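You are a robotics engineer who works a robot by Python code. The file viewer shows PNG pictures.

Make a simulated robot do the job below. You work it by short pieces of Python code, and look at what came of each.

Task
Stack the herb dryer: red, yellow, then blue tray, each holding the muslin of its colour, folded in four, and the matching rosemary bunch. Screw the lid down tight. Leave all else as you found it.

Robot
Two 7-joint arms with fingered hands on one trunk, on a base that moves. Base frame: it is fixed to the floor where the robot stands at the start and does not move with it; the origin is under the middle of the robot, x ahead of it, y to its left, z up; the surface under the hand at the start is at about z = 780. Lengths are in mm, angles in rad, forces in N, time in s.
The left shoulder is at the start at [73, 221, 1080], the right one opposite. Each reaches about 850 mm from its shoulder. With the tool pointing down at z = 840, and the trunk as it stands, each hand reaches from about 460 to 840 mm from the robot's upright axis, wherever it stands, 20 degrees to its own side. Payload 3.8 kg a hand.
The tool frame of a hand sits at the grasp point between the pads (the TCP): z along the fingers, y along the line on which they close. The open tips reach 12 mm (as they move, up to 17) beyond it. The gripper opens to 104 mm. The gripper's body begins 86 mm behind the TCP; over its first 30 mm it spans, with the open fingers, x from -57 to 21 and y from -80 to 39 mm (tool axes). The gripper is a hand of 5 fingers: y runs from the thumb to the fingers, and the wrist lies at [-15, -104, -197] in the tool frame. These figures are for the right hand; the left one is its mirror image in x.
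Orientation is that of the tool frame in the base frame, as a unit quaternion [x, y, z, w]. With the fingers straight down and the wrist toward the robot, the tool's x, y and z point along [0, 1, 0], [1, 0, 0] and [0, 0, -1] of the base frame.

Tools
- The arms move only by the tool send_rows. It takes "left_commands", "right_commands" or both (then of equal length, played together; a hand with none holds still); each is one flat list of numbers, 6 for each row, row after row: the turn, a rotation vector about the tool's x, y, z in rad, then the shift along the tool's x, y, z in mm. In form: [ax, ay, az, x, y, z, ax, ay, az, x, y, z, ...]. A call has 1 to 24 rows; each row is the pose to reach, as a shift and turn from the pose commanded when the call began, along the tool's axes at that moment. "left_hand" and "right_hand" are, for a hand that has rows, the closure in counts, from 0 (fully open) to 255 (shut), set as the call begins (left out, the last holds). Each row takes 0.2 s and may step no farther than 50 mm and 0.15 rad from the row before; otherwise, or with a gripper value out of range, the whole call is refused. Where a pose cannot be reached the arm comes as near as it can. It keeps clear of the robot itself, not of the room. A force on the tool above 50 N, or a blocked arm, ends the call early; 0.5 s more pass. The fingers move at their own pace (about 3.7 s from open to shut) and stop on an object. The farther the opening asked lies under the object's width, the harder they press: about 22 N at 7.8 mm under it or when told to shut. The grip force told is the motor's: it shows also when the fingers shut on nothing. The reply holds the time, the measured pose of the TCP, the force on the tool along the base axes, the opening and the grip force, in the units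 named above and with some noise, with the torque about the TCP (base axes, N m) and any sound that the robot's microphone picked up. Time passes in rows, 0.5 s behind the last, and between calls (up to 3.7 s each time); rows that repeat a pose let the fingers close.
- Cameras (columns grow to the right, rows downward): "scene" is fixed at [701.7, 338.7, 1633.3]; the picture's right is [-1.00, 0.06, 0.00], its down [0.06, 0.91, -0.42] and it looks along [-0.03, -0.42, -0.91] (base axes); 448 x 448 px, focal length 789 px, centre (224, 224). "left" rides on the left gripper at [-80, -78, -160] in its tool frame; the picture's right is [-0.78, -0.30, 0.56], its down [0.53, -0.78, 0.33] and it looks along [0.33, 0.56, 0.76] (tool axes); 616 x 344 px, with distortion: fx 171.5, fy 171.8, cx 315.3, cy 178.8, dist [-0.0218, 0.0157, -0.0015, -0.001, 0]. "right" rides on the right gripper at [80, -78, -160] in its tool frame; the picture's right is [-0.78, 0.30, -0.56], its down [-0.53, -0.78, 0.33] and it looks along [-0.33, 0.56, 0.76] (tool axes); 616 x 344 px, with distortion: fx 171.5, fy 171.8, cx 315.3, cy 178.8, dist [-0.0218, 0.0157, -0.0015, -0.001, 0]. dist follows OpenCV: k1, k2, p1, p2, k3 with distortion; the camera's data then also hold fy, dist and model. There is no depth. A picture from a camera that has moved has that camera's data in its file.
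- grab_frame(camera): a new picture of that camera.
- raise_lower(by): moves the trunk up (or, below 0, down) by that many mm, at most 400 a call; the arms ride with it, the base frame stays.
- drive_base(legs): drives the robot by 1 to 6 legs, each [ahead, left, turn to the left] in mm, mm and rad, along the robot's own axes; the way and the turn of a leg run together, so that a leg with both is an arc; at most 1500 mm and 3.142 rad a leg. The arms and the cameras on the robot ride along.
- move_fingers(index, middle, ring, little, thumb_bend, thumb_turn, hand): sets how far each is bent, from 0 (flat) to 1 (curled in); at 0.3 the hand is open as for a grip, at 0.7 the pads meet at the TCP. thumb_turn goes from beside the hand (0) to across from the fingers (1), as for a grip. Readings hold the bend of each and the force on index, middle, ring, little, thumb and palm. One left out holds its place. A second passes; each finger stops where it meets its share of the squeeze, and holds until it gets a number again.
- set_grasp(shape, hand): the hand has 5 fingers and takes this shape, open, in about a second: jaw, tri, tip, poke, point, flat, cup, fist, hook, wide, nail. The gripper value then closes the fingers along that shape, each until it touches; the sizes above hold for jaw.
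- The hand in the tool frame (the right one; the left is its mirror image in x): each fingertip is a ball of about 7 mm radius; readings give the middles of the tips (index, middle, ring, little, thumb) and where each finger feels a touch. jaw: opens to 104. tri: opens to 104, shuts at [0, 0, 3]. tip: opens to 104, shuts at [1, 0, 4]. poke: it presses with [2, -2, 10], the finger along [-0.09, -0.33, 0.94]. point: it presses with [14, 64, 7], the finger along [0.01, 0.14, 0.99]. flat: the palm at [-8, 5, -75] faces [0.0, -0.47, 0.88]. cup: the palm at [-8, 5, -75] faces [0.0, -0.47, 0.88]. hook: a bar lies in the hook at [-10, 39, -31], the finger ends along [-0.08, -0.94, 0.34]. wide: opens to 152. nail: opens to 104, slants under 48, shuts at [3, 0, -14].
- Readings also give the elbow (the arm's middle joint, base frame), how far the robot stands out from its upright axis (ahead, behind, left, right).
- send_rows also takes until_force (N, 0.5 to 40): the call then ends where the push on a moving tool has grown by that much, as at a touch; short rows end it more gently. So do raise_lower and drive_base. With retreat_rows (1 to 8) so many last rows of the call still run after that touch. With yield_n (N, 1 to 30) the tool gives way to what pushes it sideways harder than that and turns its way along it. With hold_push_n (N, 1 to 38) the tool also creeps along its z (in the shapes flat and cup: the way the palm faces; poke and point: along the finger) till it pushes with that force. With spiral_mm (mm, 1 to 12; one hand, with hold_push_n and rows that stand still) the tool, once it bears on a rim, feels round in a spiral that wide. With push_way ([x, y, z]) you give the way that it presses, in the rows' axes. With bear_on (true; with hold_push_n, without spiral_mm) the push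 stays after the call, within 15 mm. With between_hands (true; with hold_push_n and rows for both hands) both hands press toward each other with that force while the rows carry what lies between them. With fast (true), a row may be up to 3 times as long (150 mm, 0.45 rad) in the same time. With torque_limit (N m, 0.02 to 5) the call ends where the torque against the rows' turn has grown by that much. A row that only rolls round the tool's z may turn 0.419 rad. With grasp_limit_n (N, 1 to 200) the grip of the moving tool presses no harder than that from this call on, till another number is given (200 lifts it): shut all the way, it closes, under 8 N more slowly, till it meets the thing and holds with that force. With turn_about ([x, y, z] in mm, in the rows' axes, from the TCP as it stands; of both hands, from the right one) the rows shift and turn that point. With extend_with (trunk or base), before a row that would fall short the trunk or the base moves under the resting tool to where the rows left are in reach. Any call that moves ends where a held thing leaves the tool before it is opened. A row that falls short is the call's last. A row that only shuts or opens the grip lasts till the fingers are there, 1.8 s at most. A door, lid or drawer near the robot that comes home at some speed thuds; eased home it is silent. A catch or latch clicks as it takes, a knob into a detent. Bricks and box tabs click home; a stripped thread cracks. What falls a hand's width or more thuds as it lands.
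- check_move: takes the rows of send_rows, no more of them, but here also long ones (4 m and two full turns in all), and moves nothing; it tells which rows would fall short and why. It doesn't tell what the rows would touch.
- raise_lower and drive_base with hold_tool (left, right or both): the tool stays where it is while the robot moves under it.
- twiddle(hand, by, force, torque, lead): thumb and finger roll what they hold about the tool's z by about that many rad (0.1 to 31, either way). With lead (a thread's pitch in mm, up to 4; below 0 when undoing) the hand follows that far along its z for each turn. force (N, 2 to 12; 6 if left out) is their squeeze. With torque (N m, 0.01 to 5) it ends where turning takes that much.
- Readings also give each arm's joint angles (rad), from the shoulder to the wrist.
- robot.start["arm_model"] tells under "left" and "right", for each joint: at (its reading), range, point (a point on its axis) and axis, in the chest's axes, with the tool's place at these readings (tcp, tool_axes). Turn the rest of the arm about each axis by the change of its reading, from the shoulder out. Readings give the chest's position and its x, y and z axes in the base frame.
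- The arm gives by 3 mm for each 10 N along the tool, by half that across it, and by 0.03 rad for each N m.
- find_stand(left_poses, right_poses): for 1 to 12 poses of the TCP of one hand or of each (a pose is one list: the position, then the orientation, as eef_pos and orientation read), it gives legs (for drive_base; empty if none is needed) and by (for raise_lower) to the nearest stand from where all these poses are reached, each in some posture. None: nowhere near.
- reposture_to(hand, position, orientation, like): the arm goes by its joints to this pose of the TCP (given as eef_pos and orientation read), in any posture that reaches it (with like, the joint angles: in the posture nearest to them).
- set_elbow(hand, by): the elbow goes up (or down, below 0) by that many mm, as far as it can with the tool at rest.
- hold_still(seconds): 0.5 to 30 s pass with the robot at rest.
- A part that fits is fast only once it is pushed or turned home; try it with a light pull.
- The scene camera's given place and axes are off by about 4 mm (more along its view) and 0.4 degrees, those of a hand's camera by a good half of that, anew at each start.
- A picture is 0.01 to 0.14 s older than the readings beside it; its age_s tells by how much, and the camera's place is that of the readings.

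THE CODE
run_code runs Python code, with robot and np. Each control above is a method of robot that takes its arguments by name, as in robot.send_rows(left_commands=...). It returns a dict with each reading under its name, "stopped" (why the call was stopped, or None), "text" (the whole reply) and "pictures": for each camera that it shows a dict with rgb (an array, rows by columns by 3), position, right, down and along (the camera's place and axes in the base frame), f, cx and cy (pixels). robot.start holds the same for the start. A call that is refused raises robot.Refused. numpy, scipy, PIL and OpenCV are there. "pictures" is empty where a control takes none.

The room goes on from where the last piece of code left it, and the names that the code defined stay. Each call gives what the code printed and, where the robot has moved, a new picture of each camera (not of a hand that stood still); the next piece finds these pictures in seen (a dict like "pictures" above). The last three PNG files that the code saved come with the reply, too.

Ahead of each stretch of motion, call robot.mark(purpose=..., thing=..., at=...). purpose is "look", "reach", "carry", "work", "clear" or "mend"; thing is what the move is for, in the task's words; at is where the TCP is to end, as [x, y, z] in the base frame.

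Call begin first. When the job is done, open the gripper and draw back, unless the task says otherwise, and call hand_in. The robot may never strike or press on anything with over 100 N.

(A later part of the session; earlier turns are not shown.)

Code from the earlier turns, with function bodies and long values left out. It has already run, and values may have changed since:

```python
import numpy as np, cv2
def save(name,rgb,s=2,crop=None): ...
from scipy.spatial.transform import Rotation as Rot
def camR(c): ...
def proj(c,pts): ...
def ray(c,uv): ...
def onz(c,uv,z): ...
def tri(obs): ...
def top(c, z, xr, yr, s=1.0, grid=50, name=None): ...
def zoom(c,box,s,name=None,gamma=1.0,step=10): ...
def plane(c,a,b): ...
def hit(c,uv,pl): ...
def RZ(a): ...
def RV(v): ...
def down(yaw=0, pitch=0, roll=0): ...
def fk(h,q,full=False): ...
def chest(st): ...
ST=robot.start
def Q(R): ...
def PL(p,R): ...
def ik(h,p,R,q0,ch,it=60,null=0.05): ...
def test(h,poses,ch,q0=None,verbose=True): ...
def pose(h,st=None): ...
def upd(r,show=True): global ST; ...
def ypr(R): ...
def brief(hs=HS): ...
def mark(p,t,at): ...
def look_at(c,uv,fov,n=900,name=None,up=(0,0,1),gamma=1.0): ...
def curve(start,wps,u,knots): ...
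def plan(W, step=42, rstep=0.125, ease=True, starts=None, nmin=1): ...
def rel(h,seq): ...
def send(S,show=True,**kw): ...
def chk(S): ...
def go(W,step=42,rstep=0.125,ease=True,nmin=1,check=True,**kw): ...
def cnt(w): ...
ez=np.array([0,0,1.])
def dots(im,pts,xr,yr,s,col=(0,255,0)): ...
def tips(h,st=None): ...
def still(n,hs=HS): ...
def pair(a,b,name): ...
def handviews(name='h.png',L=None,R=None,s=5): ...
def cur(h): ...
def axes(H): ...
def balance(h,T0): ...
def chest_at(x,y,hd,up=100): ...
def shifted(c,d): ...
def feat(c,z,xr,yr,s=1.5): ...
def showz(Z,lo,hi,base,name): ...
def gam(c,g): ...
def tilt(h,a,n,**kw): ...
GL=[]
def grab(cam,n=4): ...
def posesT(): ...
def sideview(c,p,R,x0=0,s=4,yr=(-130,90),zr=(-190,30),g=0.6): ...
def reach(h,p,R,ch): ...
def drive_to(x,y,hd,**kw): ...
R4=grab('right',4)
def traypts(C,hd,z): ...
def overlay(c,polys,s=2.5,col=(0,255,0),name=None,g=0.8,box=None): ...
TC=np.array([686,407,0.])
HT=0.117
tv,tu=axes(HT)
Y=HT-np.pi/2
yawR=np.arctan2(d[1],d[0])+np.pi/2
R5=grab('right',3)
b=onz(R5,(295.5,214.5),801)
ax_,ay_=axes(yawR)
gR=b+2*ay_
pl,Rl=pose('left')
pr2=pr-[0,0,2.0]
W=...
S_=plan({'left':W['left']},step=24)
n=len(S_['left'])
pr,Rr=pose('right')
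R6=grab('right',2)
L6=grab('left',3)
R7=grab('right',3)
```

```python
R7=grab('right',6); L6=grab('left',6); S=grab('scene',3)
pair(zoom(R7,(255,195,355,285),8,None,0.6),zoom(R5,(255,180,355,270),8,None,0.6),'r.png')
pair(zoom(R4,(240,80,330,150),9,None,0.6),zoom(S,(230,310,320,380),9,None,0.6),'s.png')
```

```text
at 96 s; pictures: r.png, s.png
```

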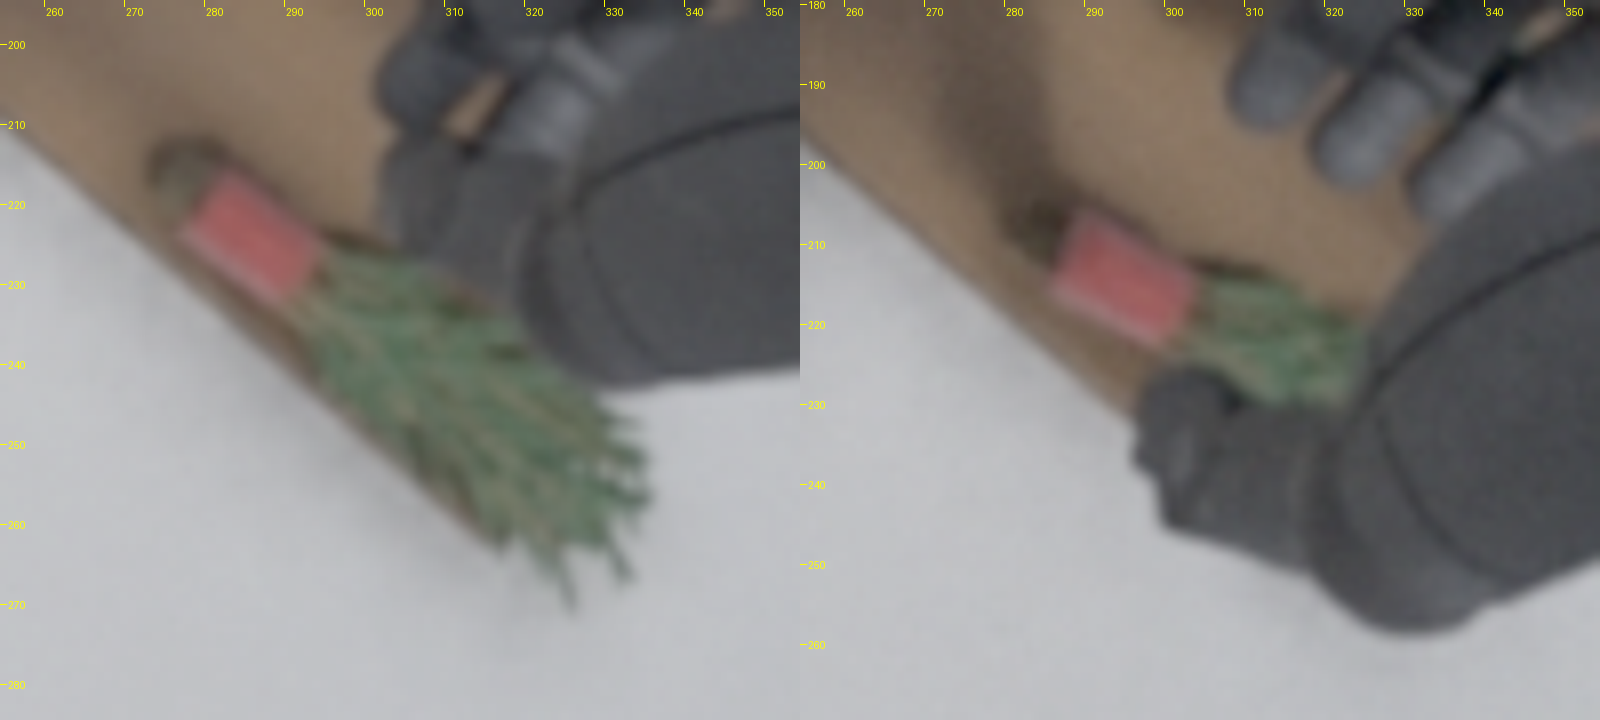

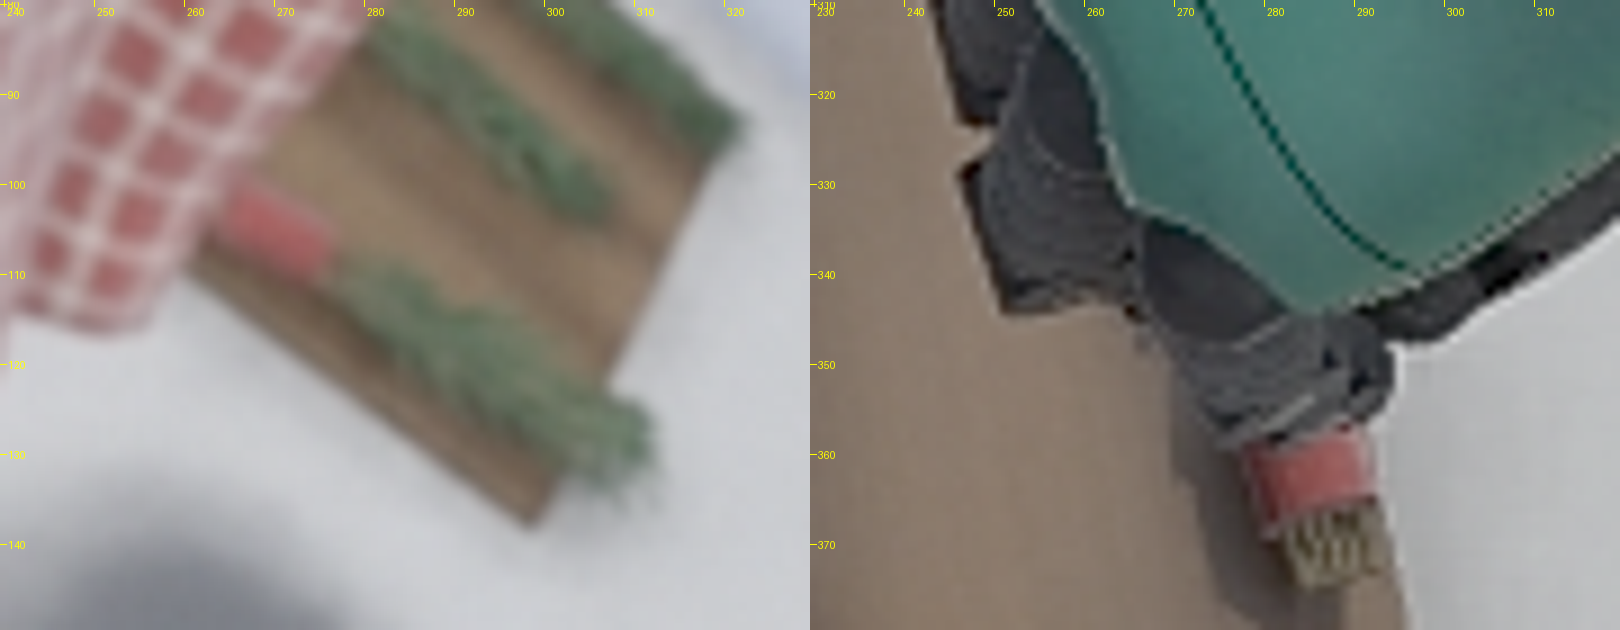

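```python
b=onz(R7,(285.7,224.3),801); t=onz(R7,(324,254),803); d=t-b; yawR=np.arctan2(d[1],d[0])+np.pi/2; print(b,t,yawR)
ax_,ay_=axes(yawR); gR=b-2*ay_; gR[2]=808
mark('mend','red rosemary bunch',gR)
go({'right':[(gR,down(yawR,0.015))]},step=16,nmin=6,check=False,right_hand=cnt(32))
send(still(6,['right']),hold_push_n=3)
R6=grab('right',2)
send(still(5,['right']),hold_push_n=3,right_hand=255,grasp_limit_n=12)
print(ST['right_fingertips'])
R7=grab('right',2)
pair(zoom(R6,(250,160,380,280),6,None,0.6),zoom(R7,(250,160,380,280),6,None,0.6),'r.png')
```

```text
[627.4456206  113.37537787 801.        ] [639.79446491  37.06644855 803.        ] 0.16043613890162955
t 97.9 stopped: None base [15.3, 269.9, -0.262]
  r [628.  111.1 807.6] [0.161 0.012 0.002] F [-0.2, 0.4, 0.2] T [-0.06, -0.02, -0.03] w 32.2 g 0.0 [0.0, 0.0, 0.1, 0.0, 0.0, 0.1] el [217.0, -35.9, 1022.2]
  >> right joints allow a turn about the tool's z of: [1.222, -0.873]
t 99.3 stopped: None base [15.3, 269.9, -0.262]
  r [628.6 111.7 803.3] [ 0.163  0.018 -0.   ] F [-0.5, -0.3, 3.1] T [0.01, -0.12, -0.03] w 32.3 g 0.1 [3.1, 0.1, 0.1, 0.0, 0.1, 0.0] el [217.2, -35.1, 1020.9]
  >> right joints allow a turn about the tool's z of: [1.222, -0.698]
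t 101.9 stopped: None base [15.3, 269.9, -0.262]
  r [628.4 112.  803.6] [0.163 0.016 0.   ] F [0.2, 0.8, 3.0] T [-0.02, -0.12, -0.03] w 10.1 g 11.6 [8.9, 4.2, 1.3, 0.0, 11.6, 0.0] el [216.9, -34.9, 1020.1]
  >> right joints allow a turn about the tool's z of: [1.222, -0.698]
[[6.6, 13.7, 4.0], [-10.3, 9.3, 4.8], [-27.1, 6.0, 0.1], [-42.8, 7.9, -12.7], [2.0, -13.4, 2.8]]
at 102 s; pictures: scene, right, r.png
```

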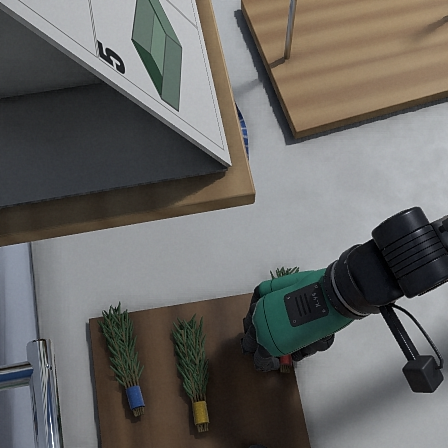

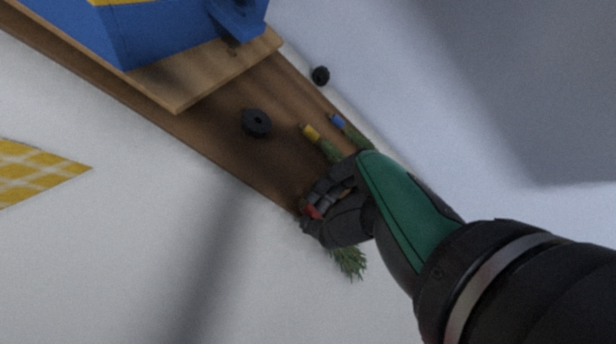

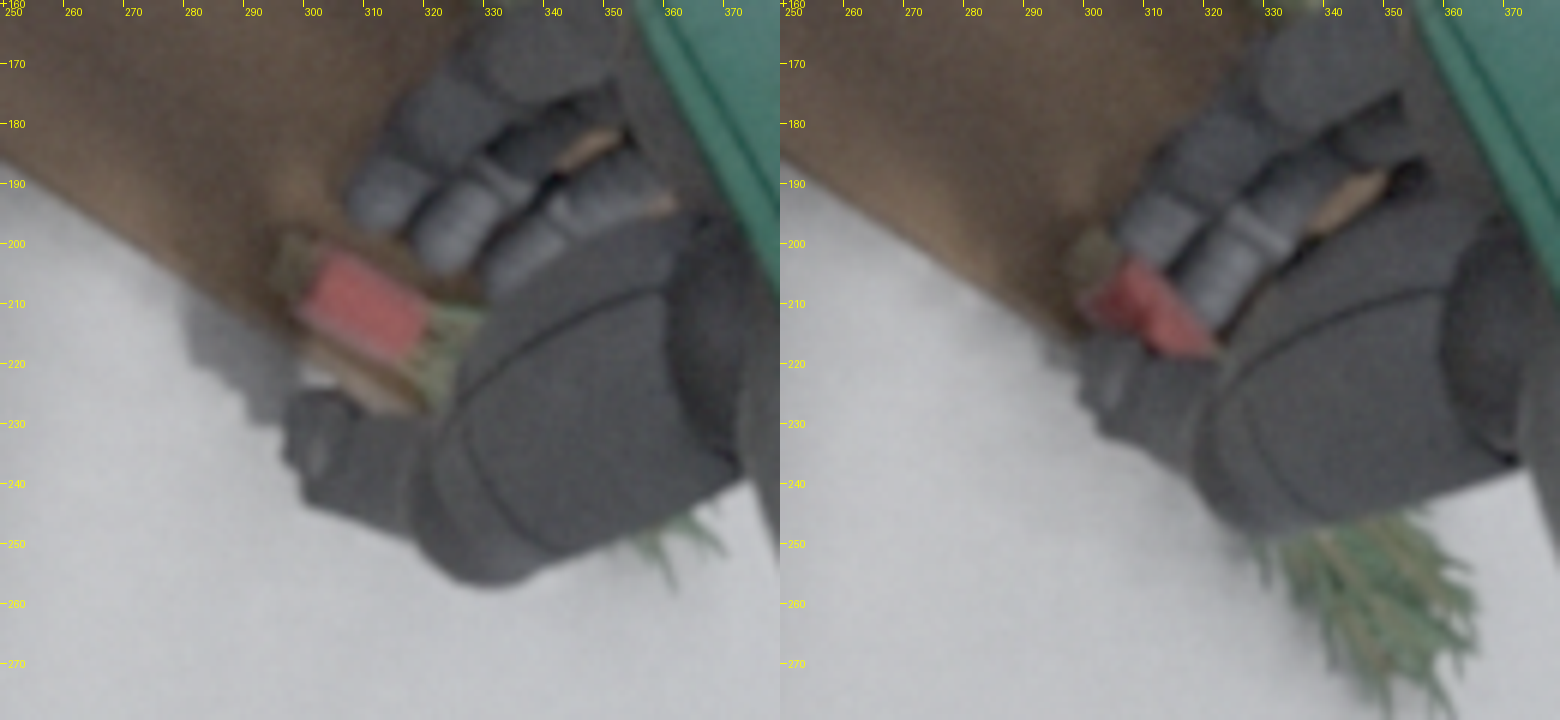

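```python
pr,Rr=pose('right')
mark('carry','red rosemary bunch',[656,436,928])
S_={'right':[(pr+[0,0,z],Rr) for z in (5,13,24)]}
S_['right']+=plan({'right':[(pr+[-3,5,80],down(0.22,0.04)),(pr+[-8,26,187],down(0.4,0.15))]},step=30,starts={'right':S_['right'][-1]})['right']
send(S_)
print(ST['right_fingertips'])
R7=grab('right',2); L6=grab('left',2)
pair(zoom(R7,(250,160,400,310),5.3,None,0.6),look_at(L6,pose('right')[0],0.7,795,gamma=0.7)['rgb'],'r.png')
```

```text
t 104.5 stopped: None base [15.3, 269.9, -0.262]
  r [620.5 137.1 989.9] [0.4   0.146 0.001] F [0.3, -0.3, -0.3] T [0.05, 0.01, 0.03] w 9.8 g 12.8 [6.4, 4.3, 1.1, 0.0, 11.4, 0.0] el [228.1, -71.8, 1063.0]
  >> right joints allow a turn about the tool's z of: [1.92, -1.222]
[[6.6, 13.7, 4.0], [-11.4, 9.0, 3.8], [-27.4, 7.1, 0.4], [-42.8, 7.9, -12.7], [2.0, -13.4, 2.8]]
at 104 s; pictures: scene, right, r.png
```

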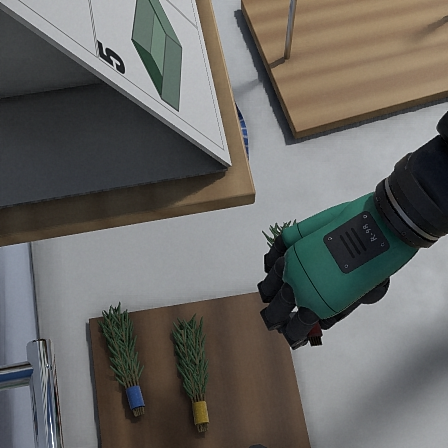

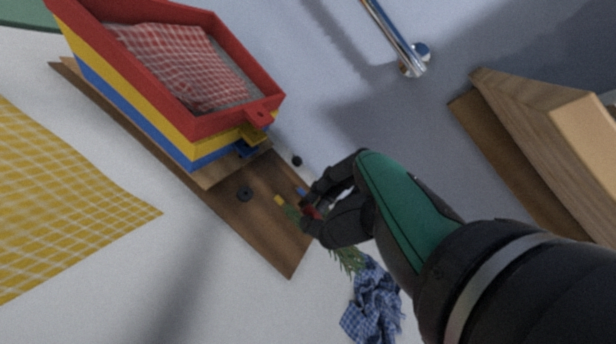

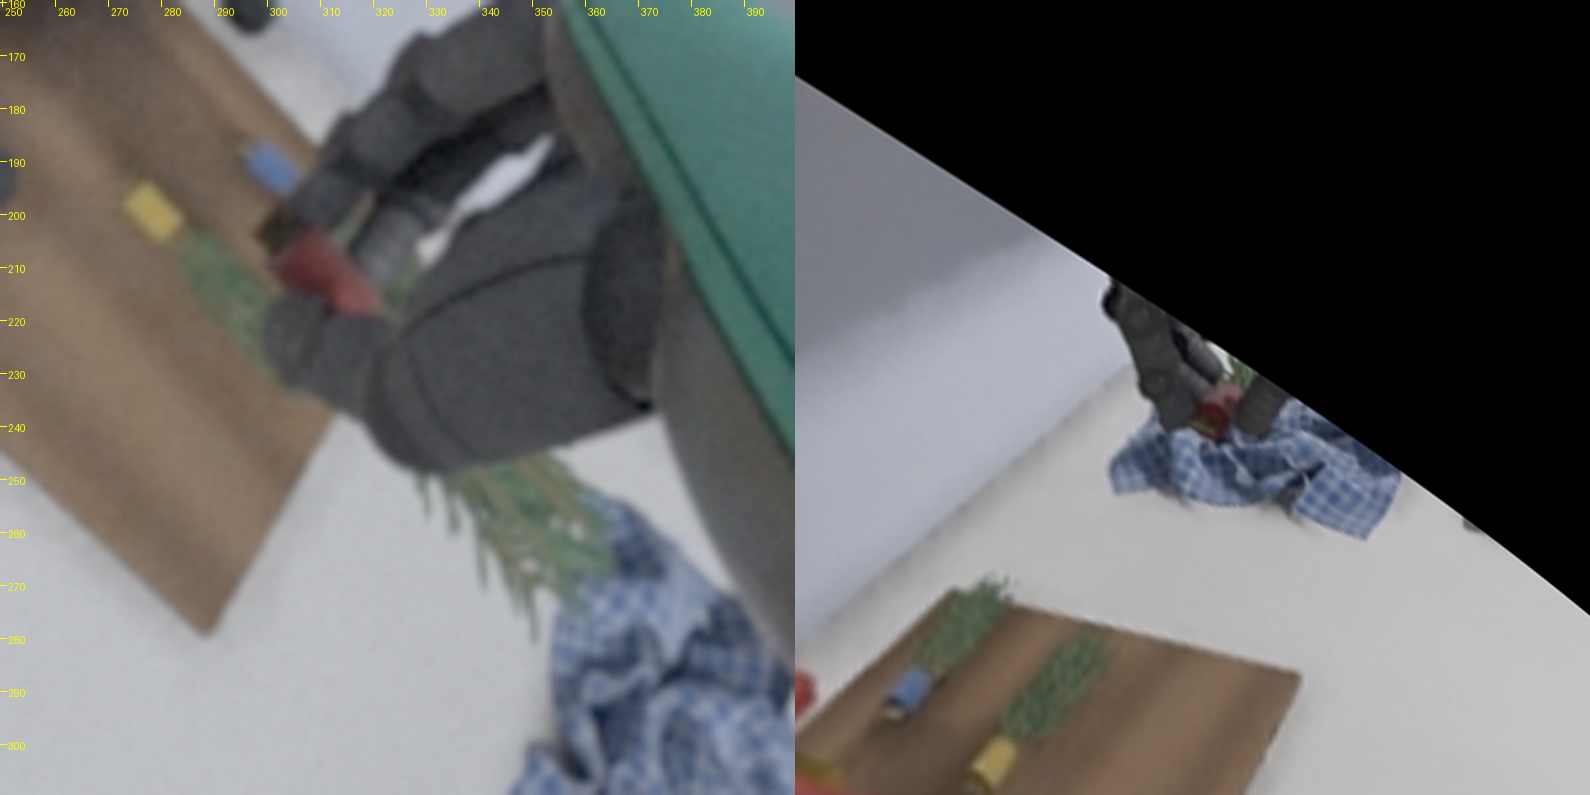

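```python
drive_to(15,265,0.14)
L6=grab('left',3); R7=grab('right',4)
overlay(R7,traypts(TC,HT,943),name='r.png')
top(R7,912,(560,820),(280,540),3,grid=20,name='s.png')
p,R=pose('right'); q=hit(R7,(357,268),(R[:,2],R[:,2]@p+4)); print('leaf tip in tool',R.T@(q-p))
```

```text
t 106.1 stopped: None base [13.8, 266.6, 0.144]
  l [ 454.5  668.  1004.5] [-0.197  0.153 -0.003] F [0.1, -0.2, 0.4] T [0.04, 0.05, 0.02] w 26.9 g 0.0 [0.1, 0.1, 0.0, 0.0, 0.2, 0.0] el [6.0, 780.9, 1183.0]
  r [622.4 382.  989.7] [0.802 0.145 0.   ] F [-0.1, 0.0, -0.1] T [0.02, -0.02, 0.0] w 9.3 g 11.6 [6.1, 3.5, 1.2, 0.0, 10.7, 0.1] el [344.0, 36.1, 1063.2]
leaf tip in tool [-85.26227235 -32.96837908   4.        ]
at 106 s; pictures: scene, right, left, r.png, s.png
```

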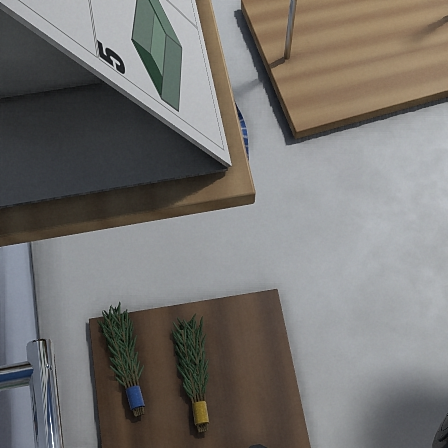

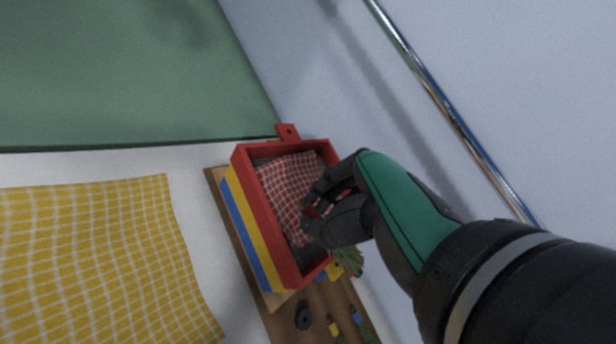

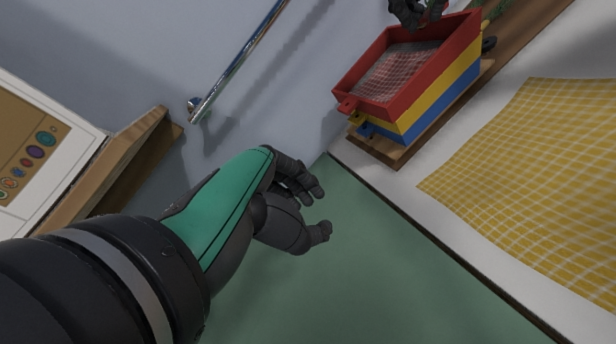

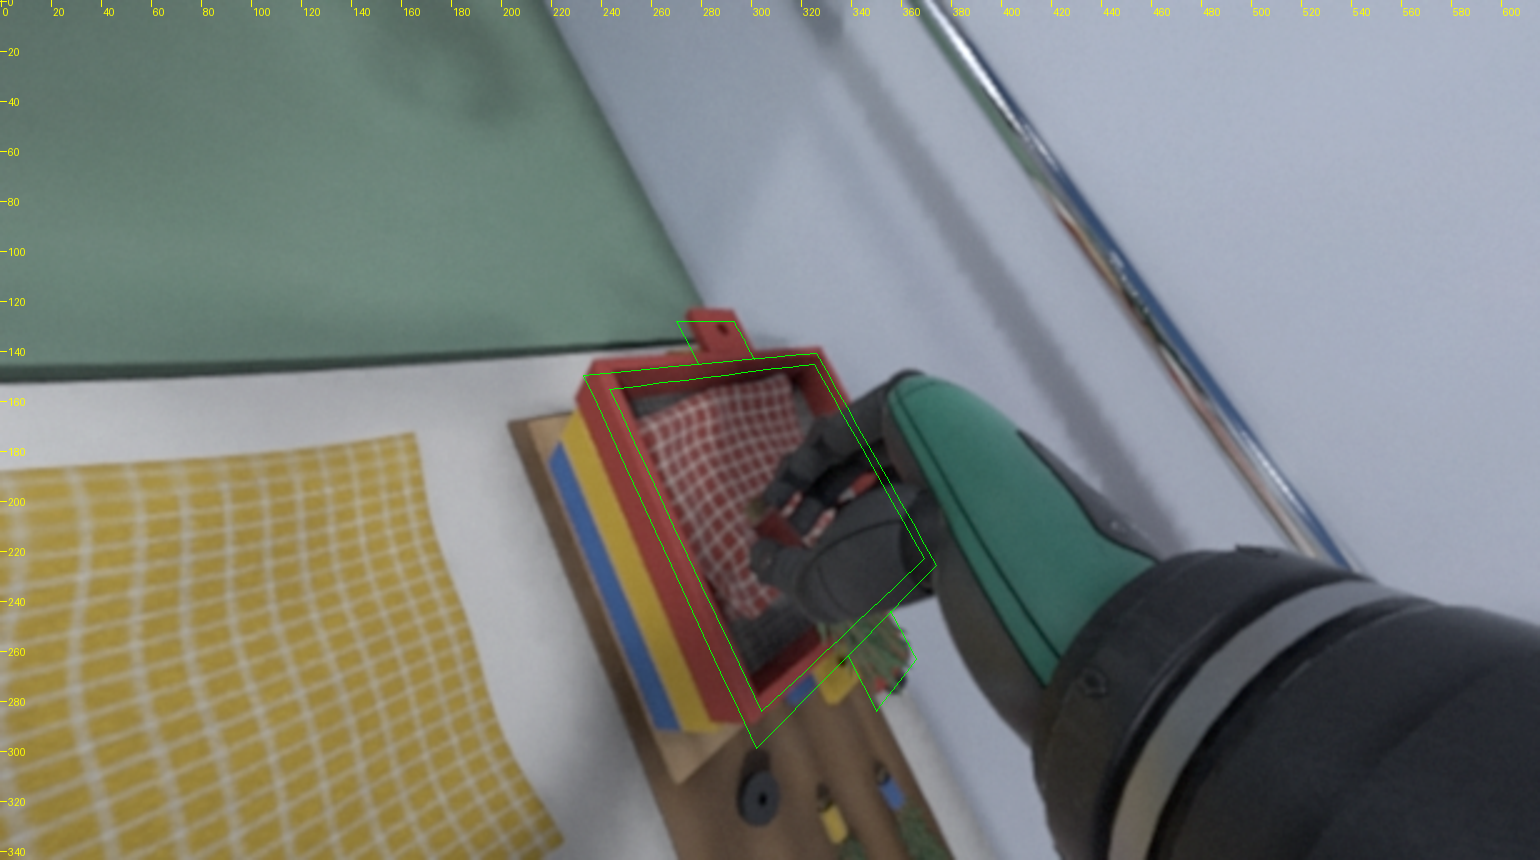

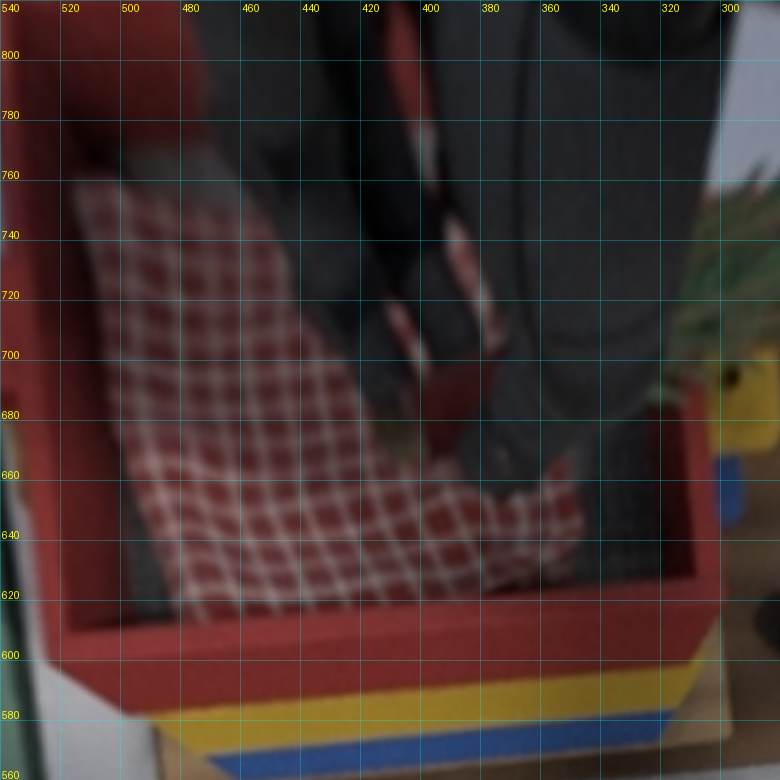

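```python
pB=np.array([666,450,928.]); RB=down(0.95,0.2)
mark('carry','red rosemary bunch',pB)
go({'right':[(pB+[-8,-12,42],RB),(pB,RB)]},step=20)
R6=grab('right',2)
send(still(2,['right']),right_hand=cnt(28))
R7=grab('right',2); L6=grab('left',2)
pair(zoom(R6,(220,120,420,320),4,None,0.6,20),zoom(R7,(220,120,420,320),4,None,0.6,20),'r.png')
```

```text
check: every row is in reach
t 107.8 stopped: None base [13.8, 266.6, 0.142]
  r [666.3 450.4 928.1] [ 0.948  0.198 -0.001] F [-0.1, -0.4, 0.2] T [0.02, -0.03, 0.03] w 9.2 g 12.1 [6.0, 3.5, 2.0, 0.0, 10.8, 0.0] el [343.1, 116.0, 1077.9]
  >> right joints allow a turn about the tool's z of: [1.396, -0.349]
t 110.2 stopped: None base [13.8, 266.6, 0.142]
  r [666.3 450.1 928.5] [ 0.948  0.198 -0.001] F [-0.3, 0.3, 0.0] T [-0.02, -0.05, -0.03] w 26.1 g 0.2 [0.0, 0.0, 0.0, 0.0, 0.0, 0.1] el [343.1, 116.0, 1077.9]
  >> right joints allow a turn about the tool's z of: [1.396, -0.349]
at 110 s; pictures: scene, right, r.png
```

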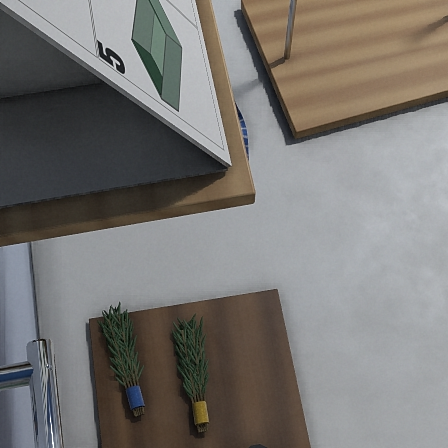

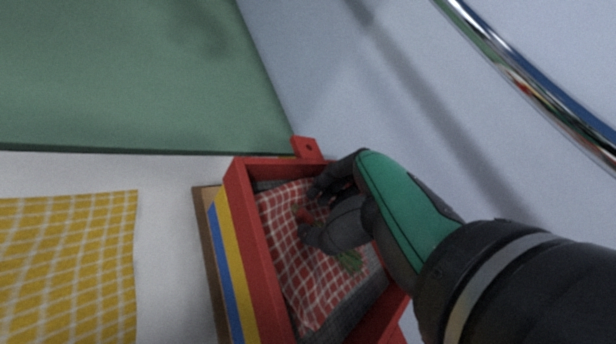

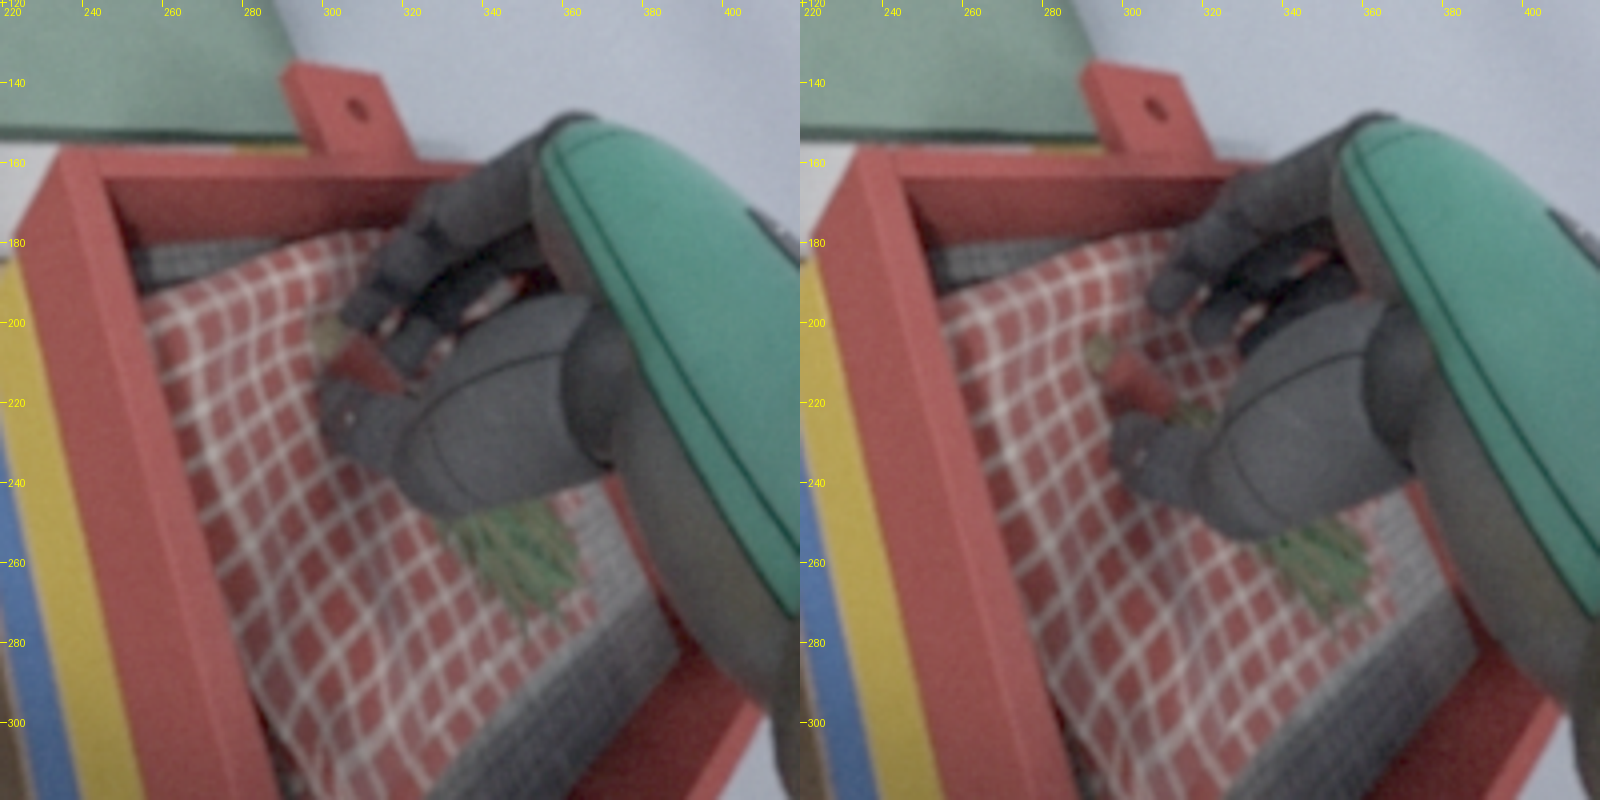

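```python
pr,Rr=pose('right'); pl,Rl=pose('left')
PH=0.4; RG=down(HT,PH)
pre=TC-96*tv-3*tu+ez*985
mark('reach','red tray',pre-ez*65)
W={'right':[(pr+[-4,-6,48],Rr),(np.array([590,300,1025.]),down(0.6,0.2)),(np.array([500,130,1035.]),down(0.3,0.2)),(np.array([470,75,1035.]),down(0.15,0.2))],
   'left':[(pl+[2,-5,0],Rl),(np.array([500,590,1010.]),down(-0.1,0.22)),(np.array([570,440,1003.]),down(0.07,0.36)),(pre,RG)]}
go(W,step=36)
L7=grab('left',6); R7=grab('right',6)
overlay(L7,traypts(TC,HT,941),box=(200,60,520,340),s=4.5,name='l.png')
overlay(R7,traypts(TC,HT,941),box=(0,0,320,200),s=4.5,name='r.png')
```

```text
check: every row is in reach
t 113.7 stopped: None base [13.8, 266.7, 0.142]
  r [ 470.3   74.8 1033.5] [ 0.157  0.203 -0.   ] F [0.0, 0.2, 0.1] T [0.0, 0.02, -0.01] w 26.1 g 0.2 [0.0, 0.0, 0.0, 0.0, 0.0, 0.0] el [150.0, -232.9, 1158.0]
  l [590.6 392.9 984.6] [0.115 0.398 0.001] F [-0.2, -0.1, 0.1] T [0.01, -0.01, 0.01] w 26.9 g 0.1 [0.0, 0.0, 0.0, 0.0, 0.1, 0.1] el [208.1, 610.0, 1003.0]
  >> left joints allow a turn about the tool's z of: [3.84, -1.571]
  >> right joints allow a turn about the tool's z of: [0.0, -4.014]
at 114 s; pictures: scene, right, left, l.png, r.png
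```

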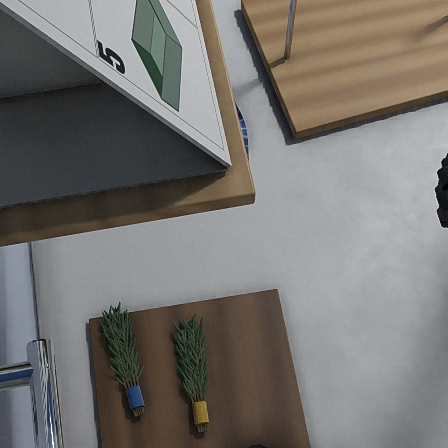

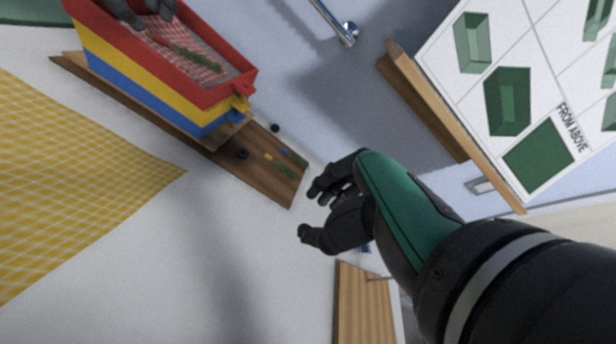

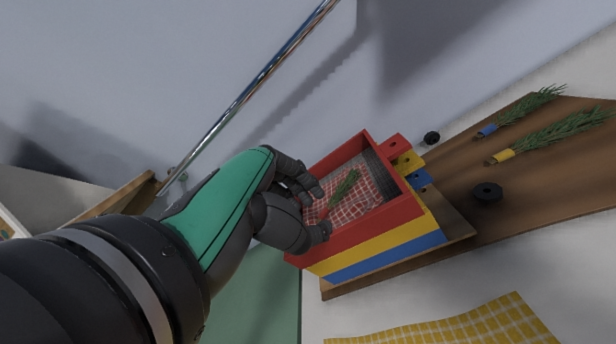

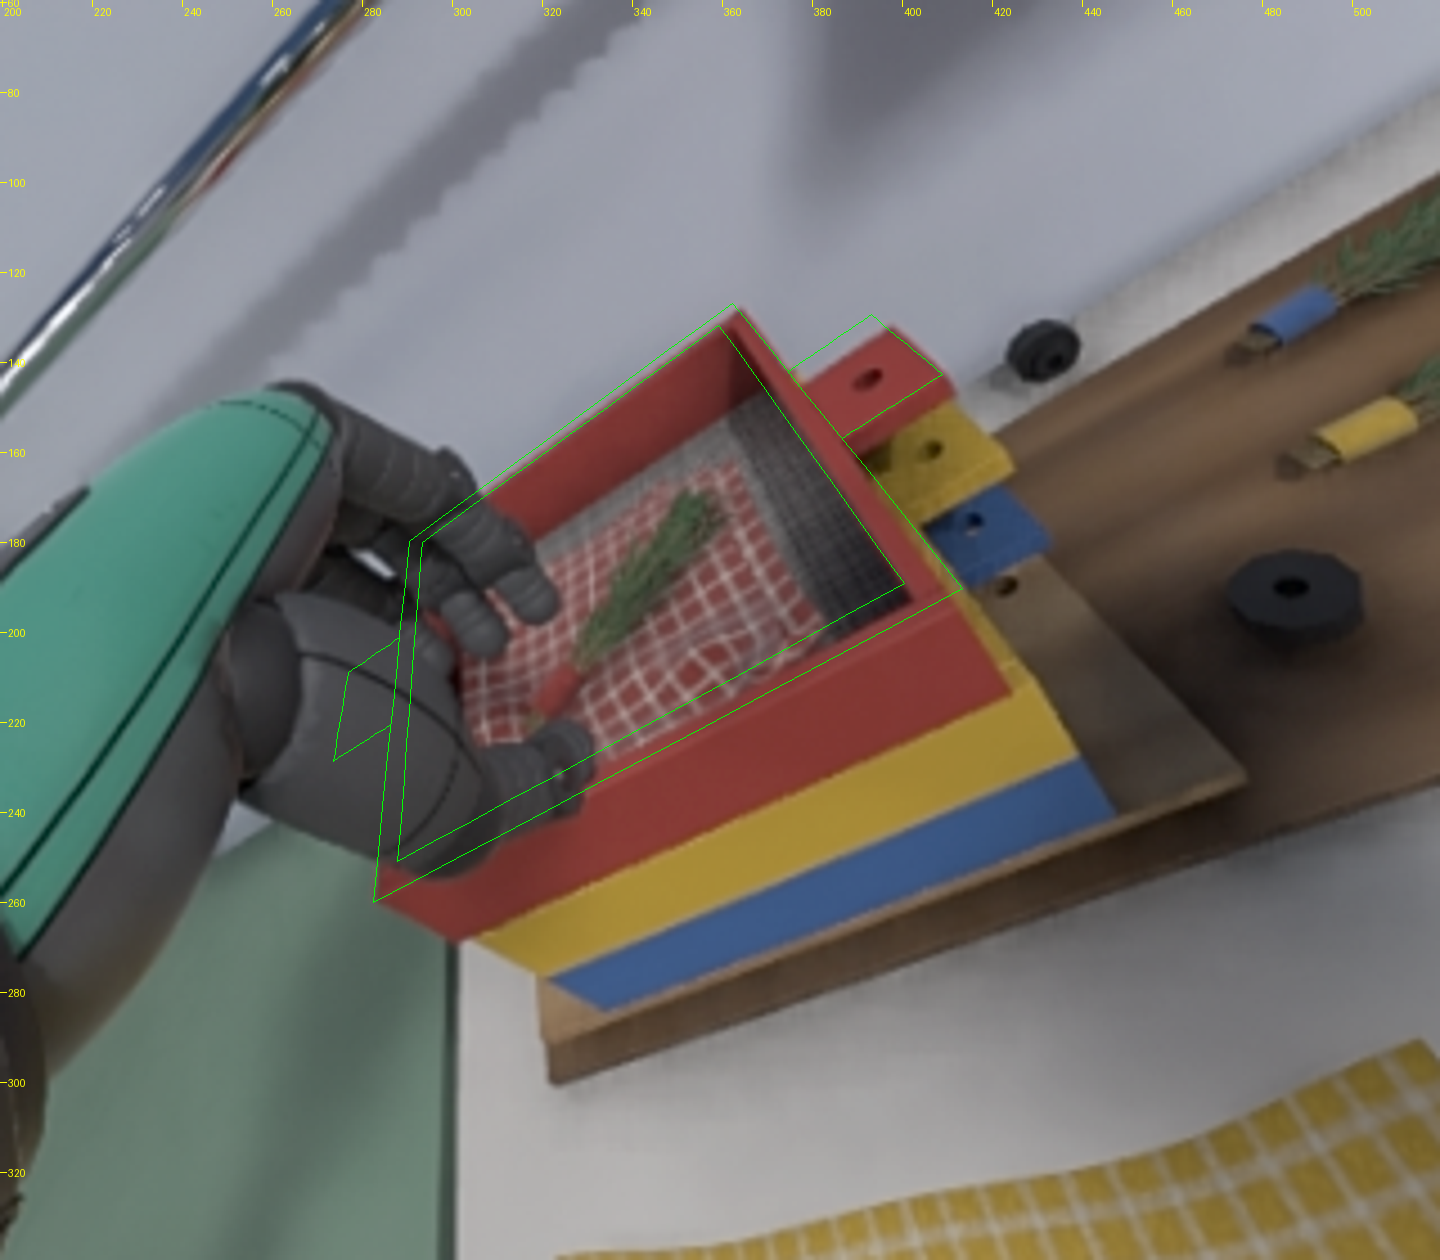

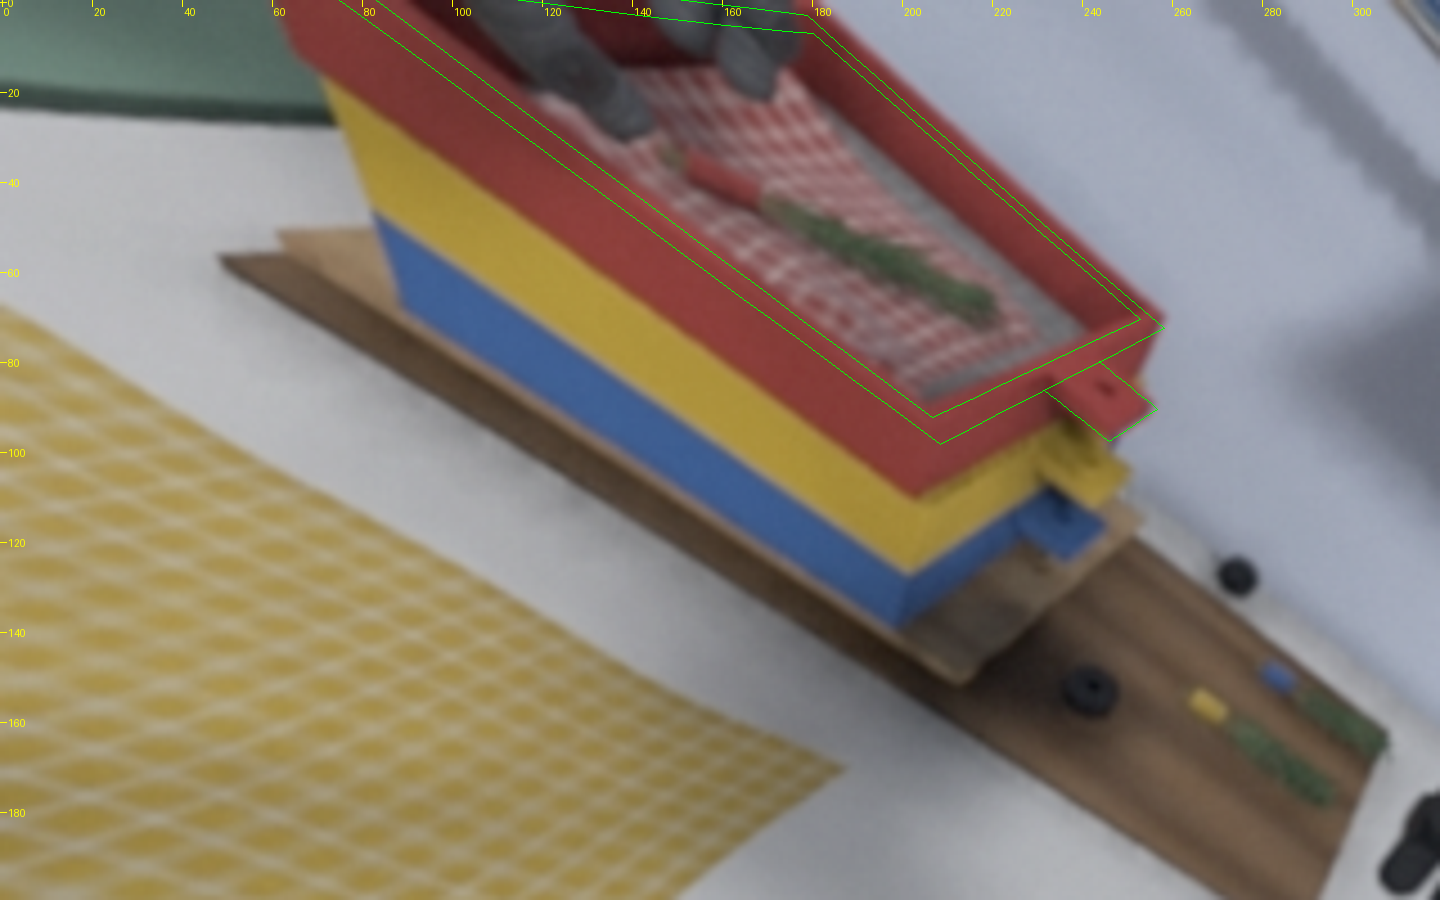

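```python
from scipy.optimize import least_squares
from scipy.ndimage import map_coordinates
DIM=dict(a=100.,t=10.,h=42.,ew=20.,el=135.,et=8.,hu=117.,hr=4.5)
def tray_boxes(D):
    a,t,h=D['a'],D['t'],D['h']  # coords (v,u,z)
    B=[((-a,-a,-h),(-a+t,a,0)),((a-t,-a,-h),(a,a,0)),((-a,-a,-h),(a,-a+t,0)),((-a,a-t,-h),(a,a,0)),((-a,-a,-h),(a,a,-h+2))]
    B+=[((-D['ew'],a-1,-D['et']),(D['ew'],D['el'],0)),((-D['ew'],-D['el'],-D['et']),(D['ew'],-a+1,0))]
    return np.array(B,float)
def tray_edges(D):
    a,t,h,ew,el,et=[D[k] for k in('a','t','h','ew','el','et')]; E=[]; sq=[(1,1),(1,-1),(-1,-1),(-1,1)]
    for i in range(4):
        (x,y),(X,Y_)=sq[i],sq[(i+1)%4]
        E+=[((x*a,y*a,0),(X*a,Y_*a,0),24),((x*a,y*a,-h),(X*a,Y_*a,-h),24),((x*a,y*a,0),(x*a,y*a,-h),8),((x*(a-t),y*(a-t),0),(X*(a-t),Y_*(a-t),0),24)]
    for s in(1,-1):
        for z in(0,-et): E+=[((ew,s*a,z),(ew,s*el,z),7),((-ew,s*a,z),(-ew,s*el,z),7),((-ew,s*el,z),(ew,s*el,z),8)]
    return E
def samples(E):
    P=[];T=[]
    for p,q,n in E:
        p=np.array(p,float);q=np.array(q,float); s=(np.arange(n)+1.)/(n+1); P.append(p+np.outer(s,q-p)); T.append(np.tile((q-p)/np.linalg.norm(q-p),(n,1)))
    return np.vstack(P),np.vstack(T)
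def rayhit(O,Dv,B,tmax,shr=0.0):
    # O (3,), Dv (n,3): does the ray hit any box before tmax
    with np.errstate(divide='ignore',invalid='ignore'):
        t1=(B[None,:,0,:]+shr-O)/Dv[:,None,:]; t2=(B[None,:,1,:]-shr-O)/Dv[:,None,:]
    tn=np.nanmax(np.minimum(t1,t2),2); tf=np.nanmin(np.maximum(t1,t2),2)
    ok=(tn<tf)&(tf>0); return np.where(ok,tn,np.inf)
HUE={'red':np.array([.55,.23,.22]),'yellow':np.array([.48,.41,.11]),'blue':np.array([.16,.30,.54]),'wood':np.array([.43,.34,.23])}
def edge_obs(c,pos,Rm,D,col,rad,model=(tray_edges,tray_boxes),tol=0.07):
    Pm,Tm=samples(model[0](D)); B=model[1](D); O=Rm.T@(np.asarray(c['position'])-pos)
    vis=rayhit(O,Pm-O,B,1,0.2).min(1)>0.995
    Pw=pos+Pm@Rm.T; uv=proj(c,Pw); uv2=proj(c,Pw+Tm@Rm.T); tg=uv2-uv; tg/=np.linalg.norm(tg,axis=1,keepdims=True)+1e-9; nr=np.stack([-tg[:,1],tg[:,0]],1)
    # which side is tray
    side=np.cross(Pm-O,Tm); side/=np.linalg.norm(side,axis=1,keepdims=True)
    def solid(s):
        t=rayhit(O,Pm+s*side*0.8-O,B,1); k=t.argmin(1); return np.isfinite(t.min(1))&(k!=4 if len(B)>4 else True)
    sp,sm=solid(1),solid(-1); sil=sp!=sm
    dn=proj(c,pos+(Pm+side*np.where(sp,1,-1)[:,None])@Rm.T)-uv; nr*=np.sign((dn*nr).sum(1))[:,None]   # nr points into the tray
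    Hh,Ww=c['rgb'].shape[:2]
    ok=vis&sil&np.isfinite(uv).all(1)&(uv[:,0]>rad+3)&(uv[:,0]<Ww-rad-4)&(uv[:,1]>rad+3)&(uv[:,1]<Hh-rad-4)
    img=np.asarray(c['rgb'],float); s=np.arange(-rad-2.5,rad+2.51,0.25); out=[]
    for i in np.where(ok)[0]:
        pts=uv[i]+np.outer(s,nr[i]); pr=np.stack([map_coordinates(img[...,k],[pts[:,1],pts[:,0]],order=1) for k in range(3)],1)
        ch=pr/(pr.sum(1,keepdims=True)+1e-6); dist=np.linalg.norm(ch-HUE[col],axis=1); k=8
        sc=(dist[:-2*k]-dist[2*k:])*(dist[2*k:]<tol+0.03); 
        sc=sc*(1-0.25*np.abs(s[k:-k])/(rad+0.5)); j=sc.argmax()
        if sc[j]<0.07: continue
        co,ci=pr[j],pr[j+2*k]; d=ci-co; w=((pr[j:j+2*k+1]-co)@d)/(d@d)
        e=s[j]+0.25*np.trapezoid(1-w.clip(-.1,1.1))
        out.append((i,*(uv[i]+e*nr[i]),*nr[i]))
    return np.array(out).reshape(-1,5)
def fit_obj(cams,pos,Rm,col,D=None,free=(0,1,2,5),dims=(),rads=(6,4,2.5,1.5,1.5),model=(tray_edges,tray_boxes),verbose=True,pts=()):
    D=dict(D or DIM); pos=np.array(pos,float); Rm=np.array(Rm)
    for rad in rads:
        obs=[edge_obs(c,pos,Rm,D,col,rad,model) for c in cams]
        def un(x):
            d=np.zeros(6); d[list(free)]=x[:len(free)]; D2=dict(D); D2.update({k:D[k]+x[len(free)+i] for i,k in enumerate(dims)})
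            return pos+d[:3],RV(d[3:]/100)@Rm,D2
        def f(x):
            p,R,D2=un(x); Pm,_=samples(model[0](D2)); r=[]
            for c,o in zip(cams,obs):
                if len(o): r.append(((proj(c,p+Pm[o[:,0].astype(int)]@R.T)-o[:,1:3])*o[:,3:5]).sum(1))
            for c,s,uv in pts: r.append(3*(proj(c,p+R@np.array([0,s*D2['hu'],0]))-uv))
            return np.r_[np.concatenate(r),x*0.02]
        sol=least_squares(f,np.zeros(len(free)+len(dims)),loss='cauchy',f_scale=max(0.3,rad/4)); pos,Rm,D=un(sol.x)
    if verbose: print('fit',pos.round(1),'ypr',Rot.from_matrix(Rm).as_euler('ZYX').round(4),'n',[len(o) for o in obs],'mad %.2f'%np.median(np.abs(sol.fun)),{k:round(D[k],1) for k in dims})
    return pos,Rm,D
def tray_polys(pos,Rm,D=None):
    D=D or DIM; pl=[[pos+Rm@np.array(p),pos+Rm@np.array(q)] for p,q,n in tray_edges(D) if p[2]==0 or q[2]==0 or p[2]==-D['h']]
    for s in(1,-1): pl.append([pos+Rm@np.array([D['hr']*np.cos(a),s*D['hu']+D['hr']*np.sin(a),0]) for a in np.linspace(0,2*np.pi,13)])
    return pl
print([(i,g['cam'],g['t']) for i,g in enumerate(GL)])
for uv in [(340,245),(380,215),(350,262),(400,238),(380,255),(460,220)]: a=L7['rgb'][uv[1],uv[0]].astype(float); print(uv,(a/a.sum()).round(2))
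p7,R7m,D7=fit_obj([L7],[684,406,941],RZ(HT),'red',free=(0,1,2,3,4,5),dims=('t','h','ew','el','et','hu'),pts=[(L7,-1,(392.3,143.6))])
overlay(L7,tray_polys(p7,R7m,D7),box=(260,110,450,290),s=7,name='l.png')
```

```text
[(0, 'left', 82.7), (1, 'right', 82.7), (2, 'scene', 82.7), (3, 'left', 87.2), (4, 'right', 87.2), (5, 'scene', 87.2), (6, 'scene', 87.2), (7, 'left', 91.0), (8, 'right', 91.0), (9, 'left', 93.2), (10, 'right', 93.2), (11, 'left', 95.3), (12, 'right', 95.3), (13, 'right', 96.3), (14, 'left', 96.3), (15, 'right', 96.3), (16, 'right', 96.3), (17, 'left', 96.3), (18, 'scene', 96.3), (19, 'right', 99.3), (20, 'right', 101.9), (21, 'right', 104.5), (22, 'left', 104.5), (23, 'left', 106.1), (24, 'right', 106.1), (25, 'right', 107.8), (26, 'right', 110.2), (27, 'left', 110.2), (28, 'left', 113.7), (29, 'right', 113.7)]
(340, 245) [0.6  0.21 0.19]
(380, 215) [0.6  0.21 0.19]
(350, 262) [0.49 0.38 0.13]
(400, 238) [0.49 0.39 0.12]
(380, 255) [0.19 0.3  0.5 ]
(460, 220) [0.39 0.33 0.29]
fit [690.3 409.5 934.2] ypr [ 0.0903  0.005  -0.0044] n [129] mad 0.07 {'t': np.float64(8.1), 'h': np.float64(40.6), 'ew': np.float64(20.7), 'el': np.float64(136.1), 'et': np.float64(8.3), 'hu': np.float64(118.0)}
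at 114 s; pictures: l.png
```

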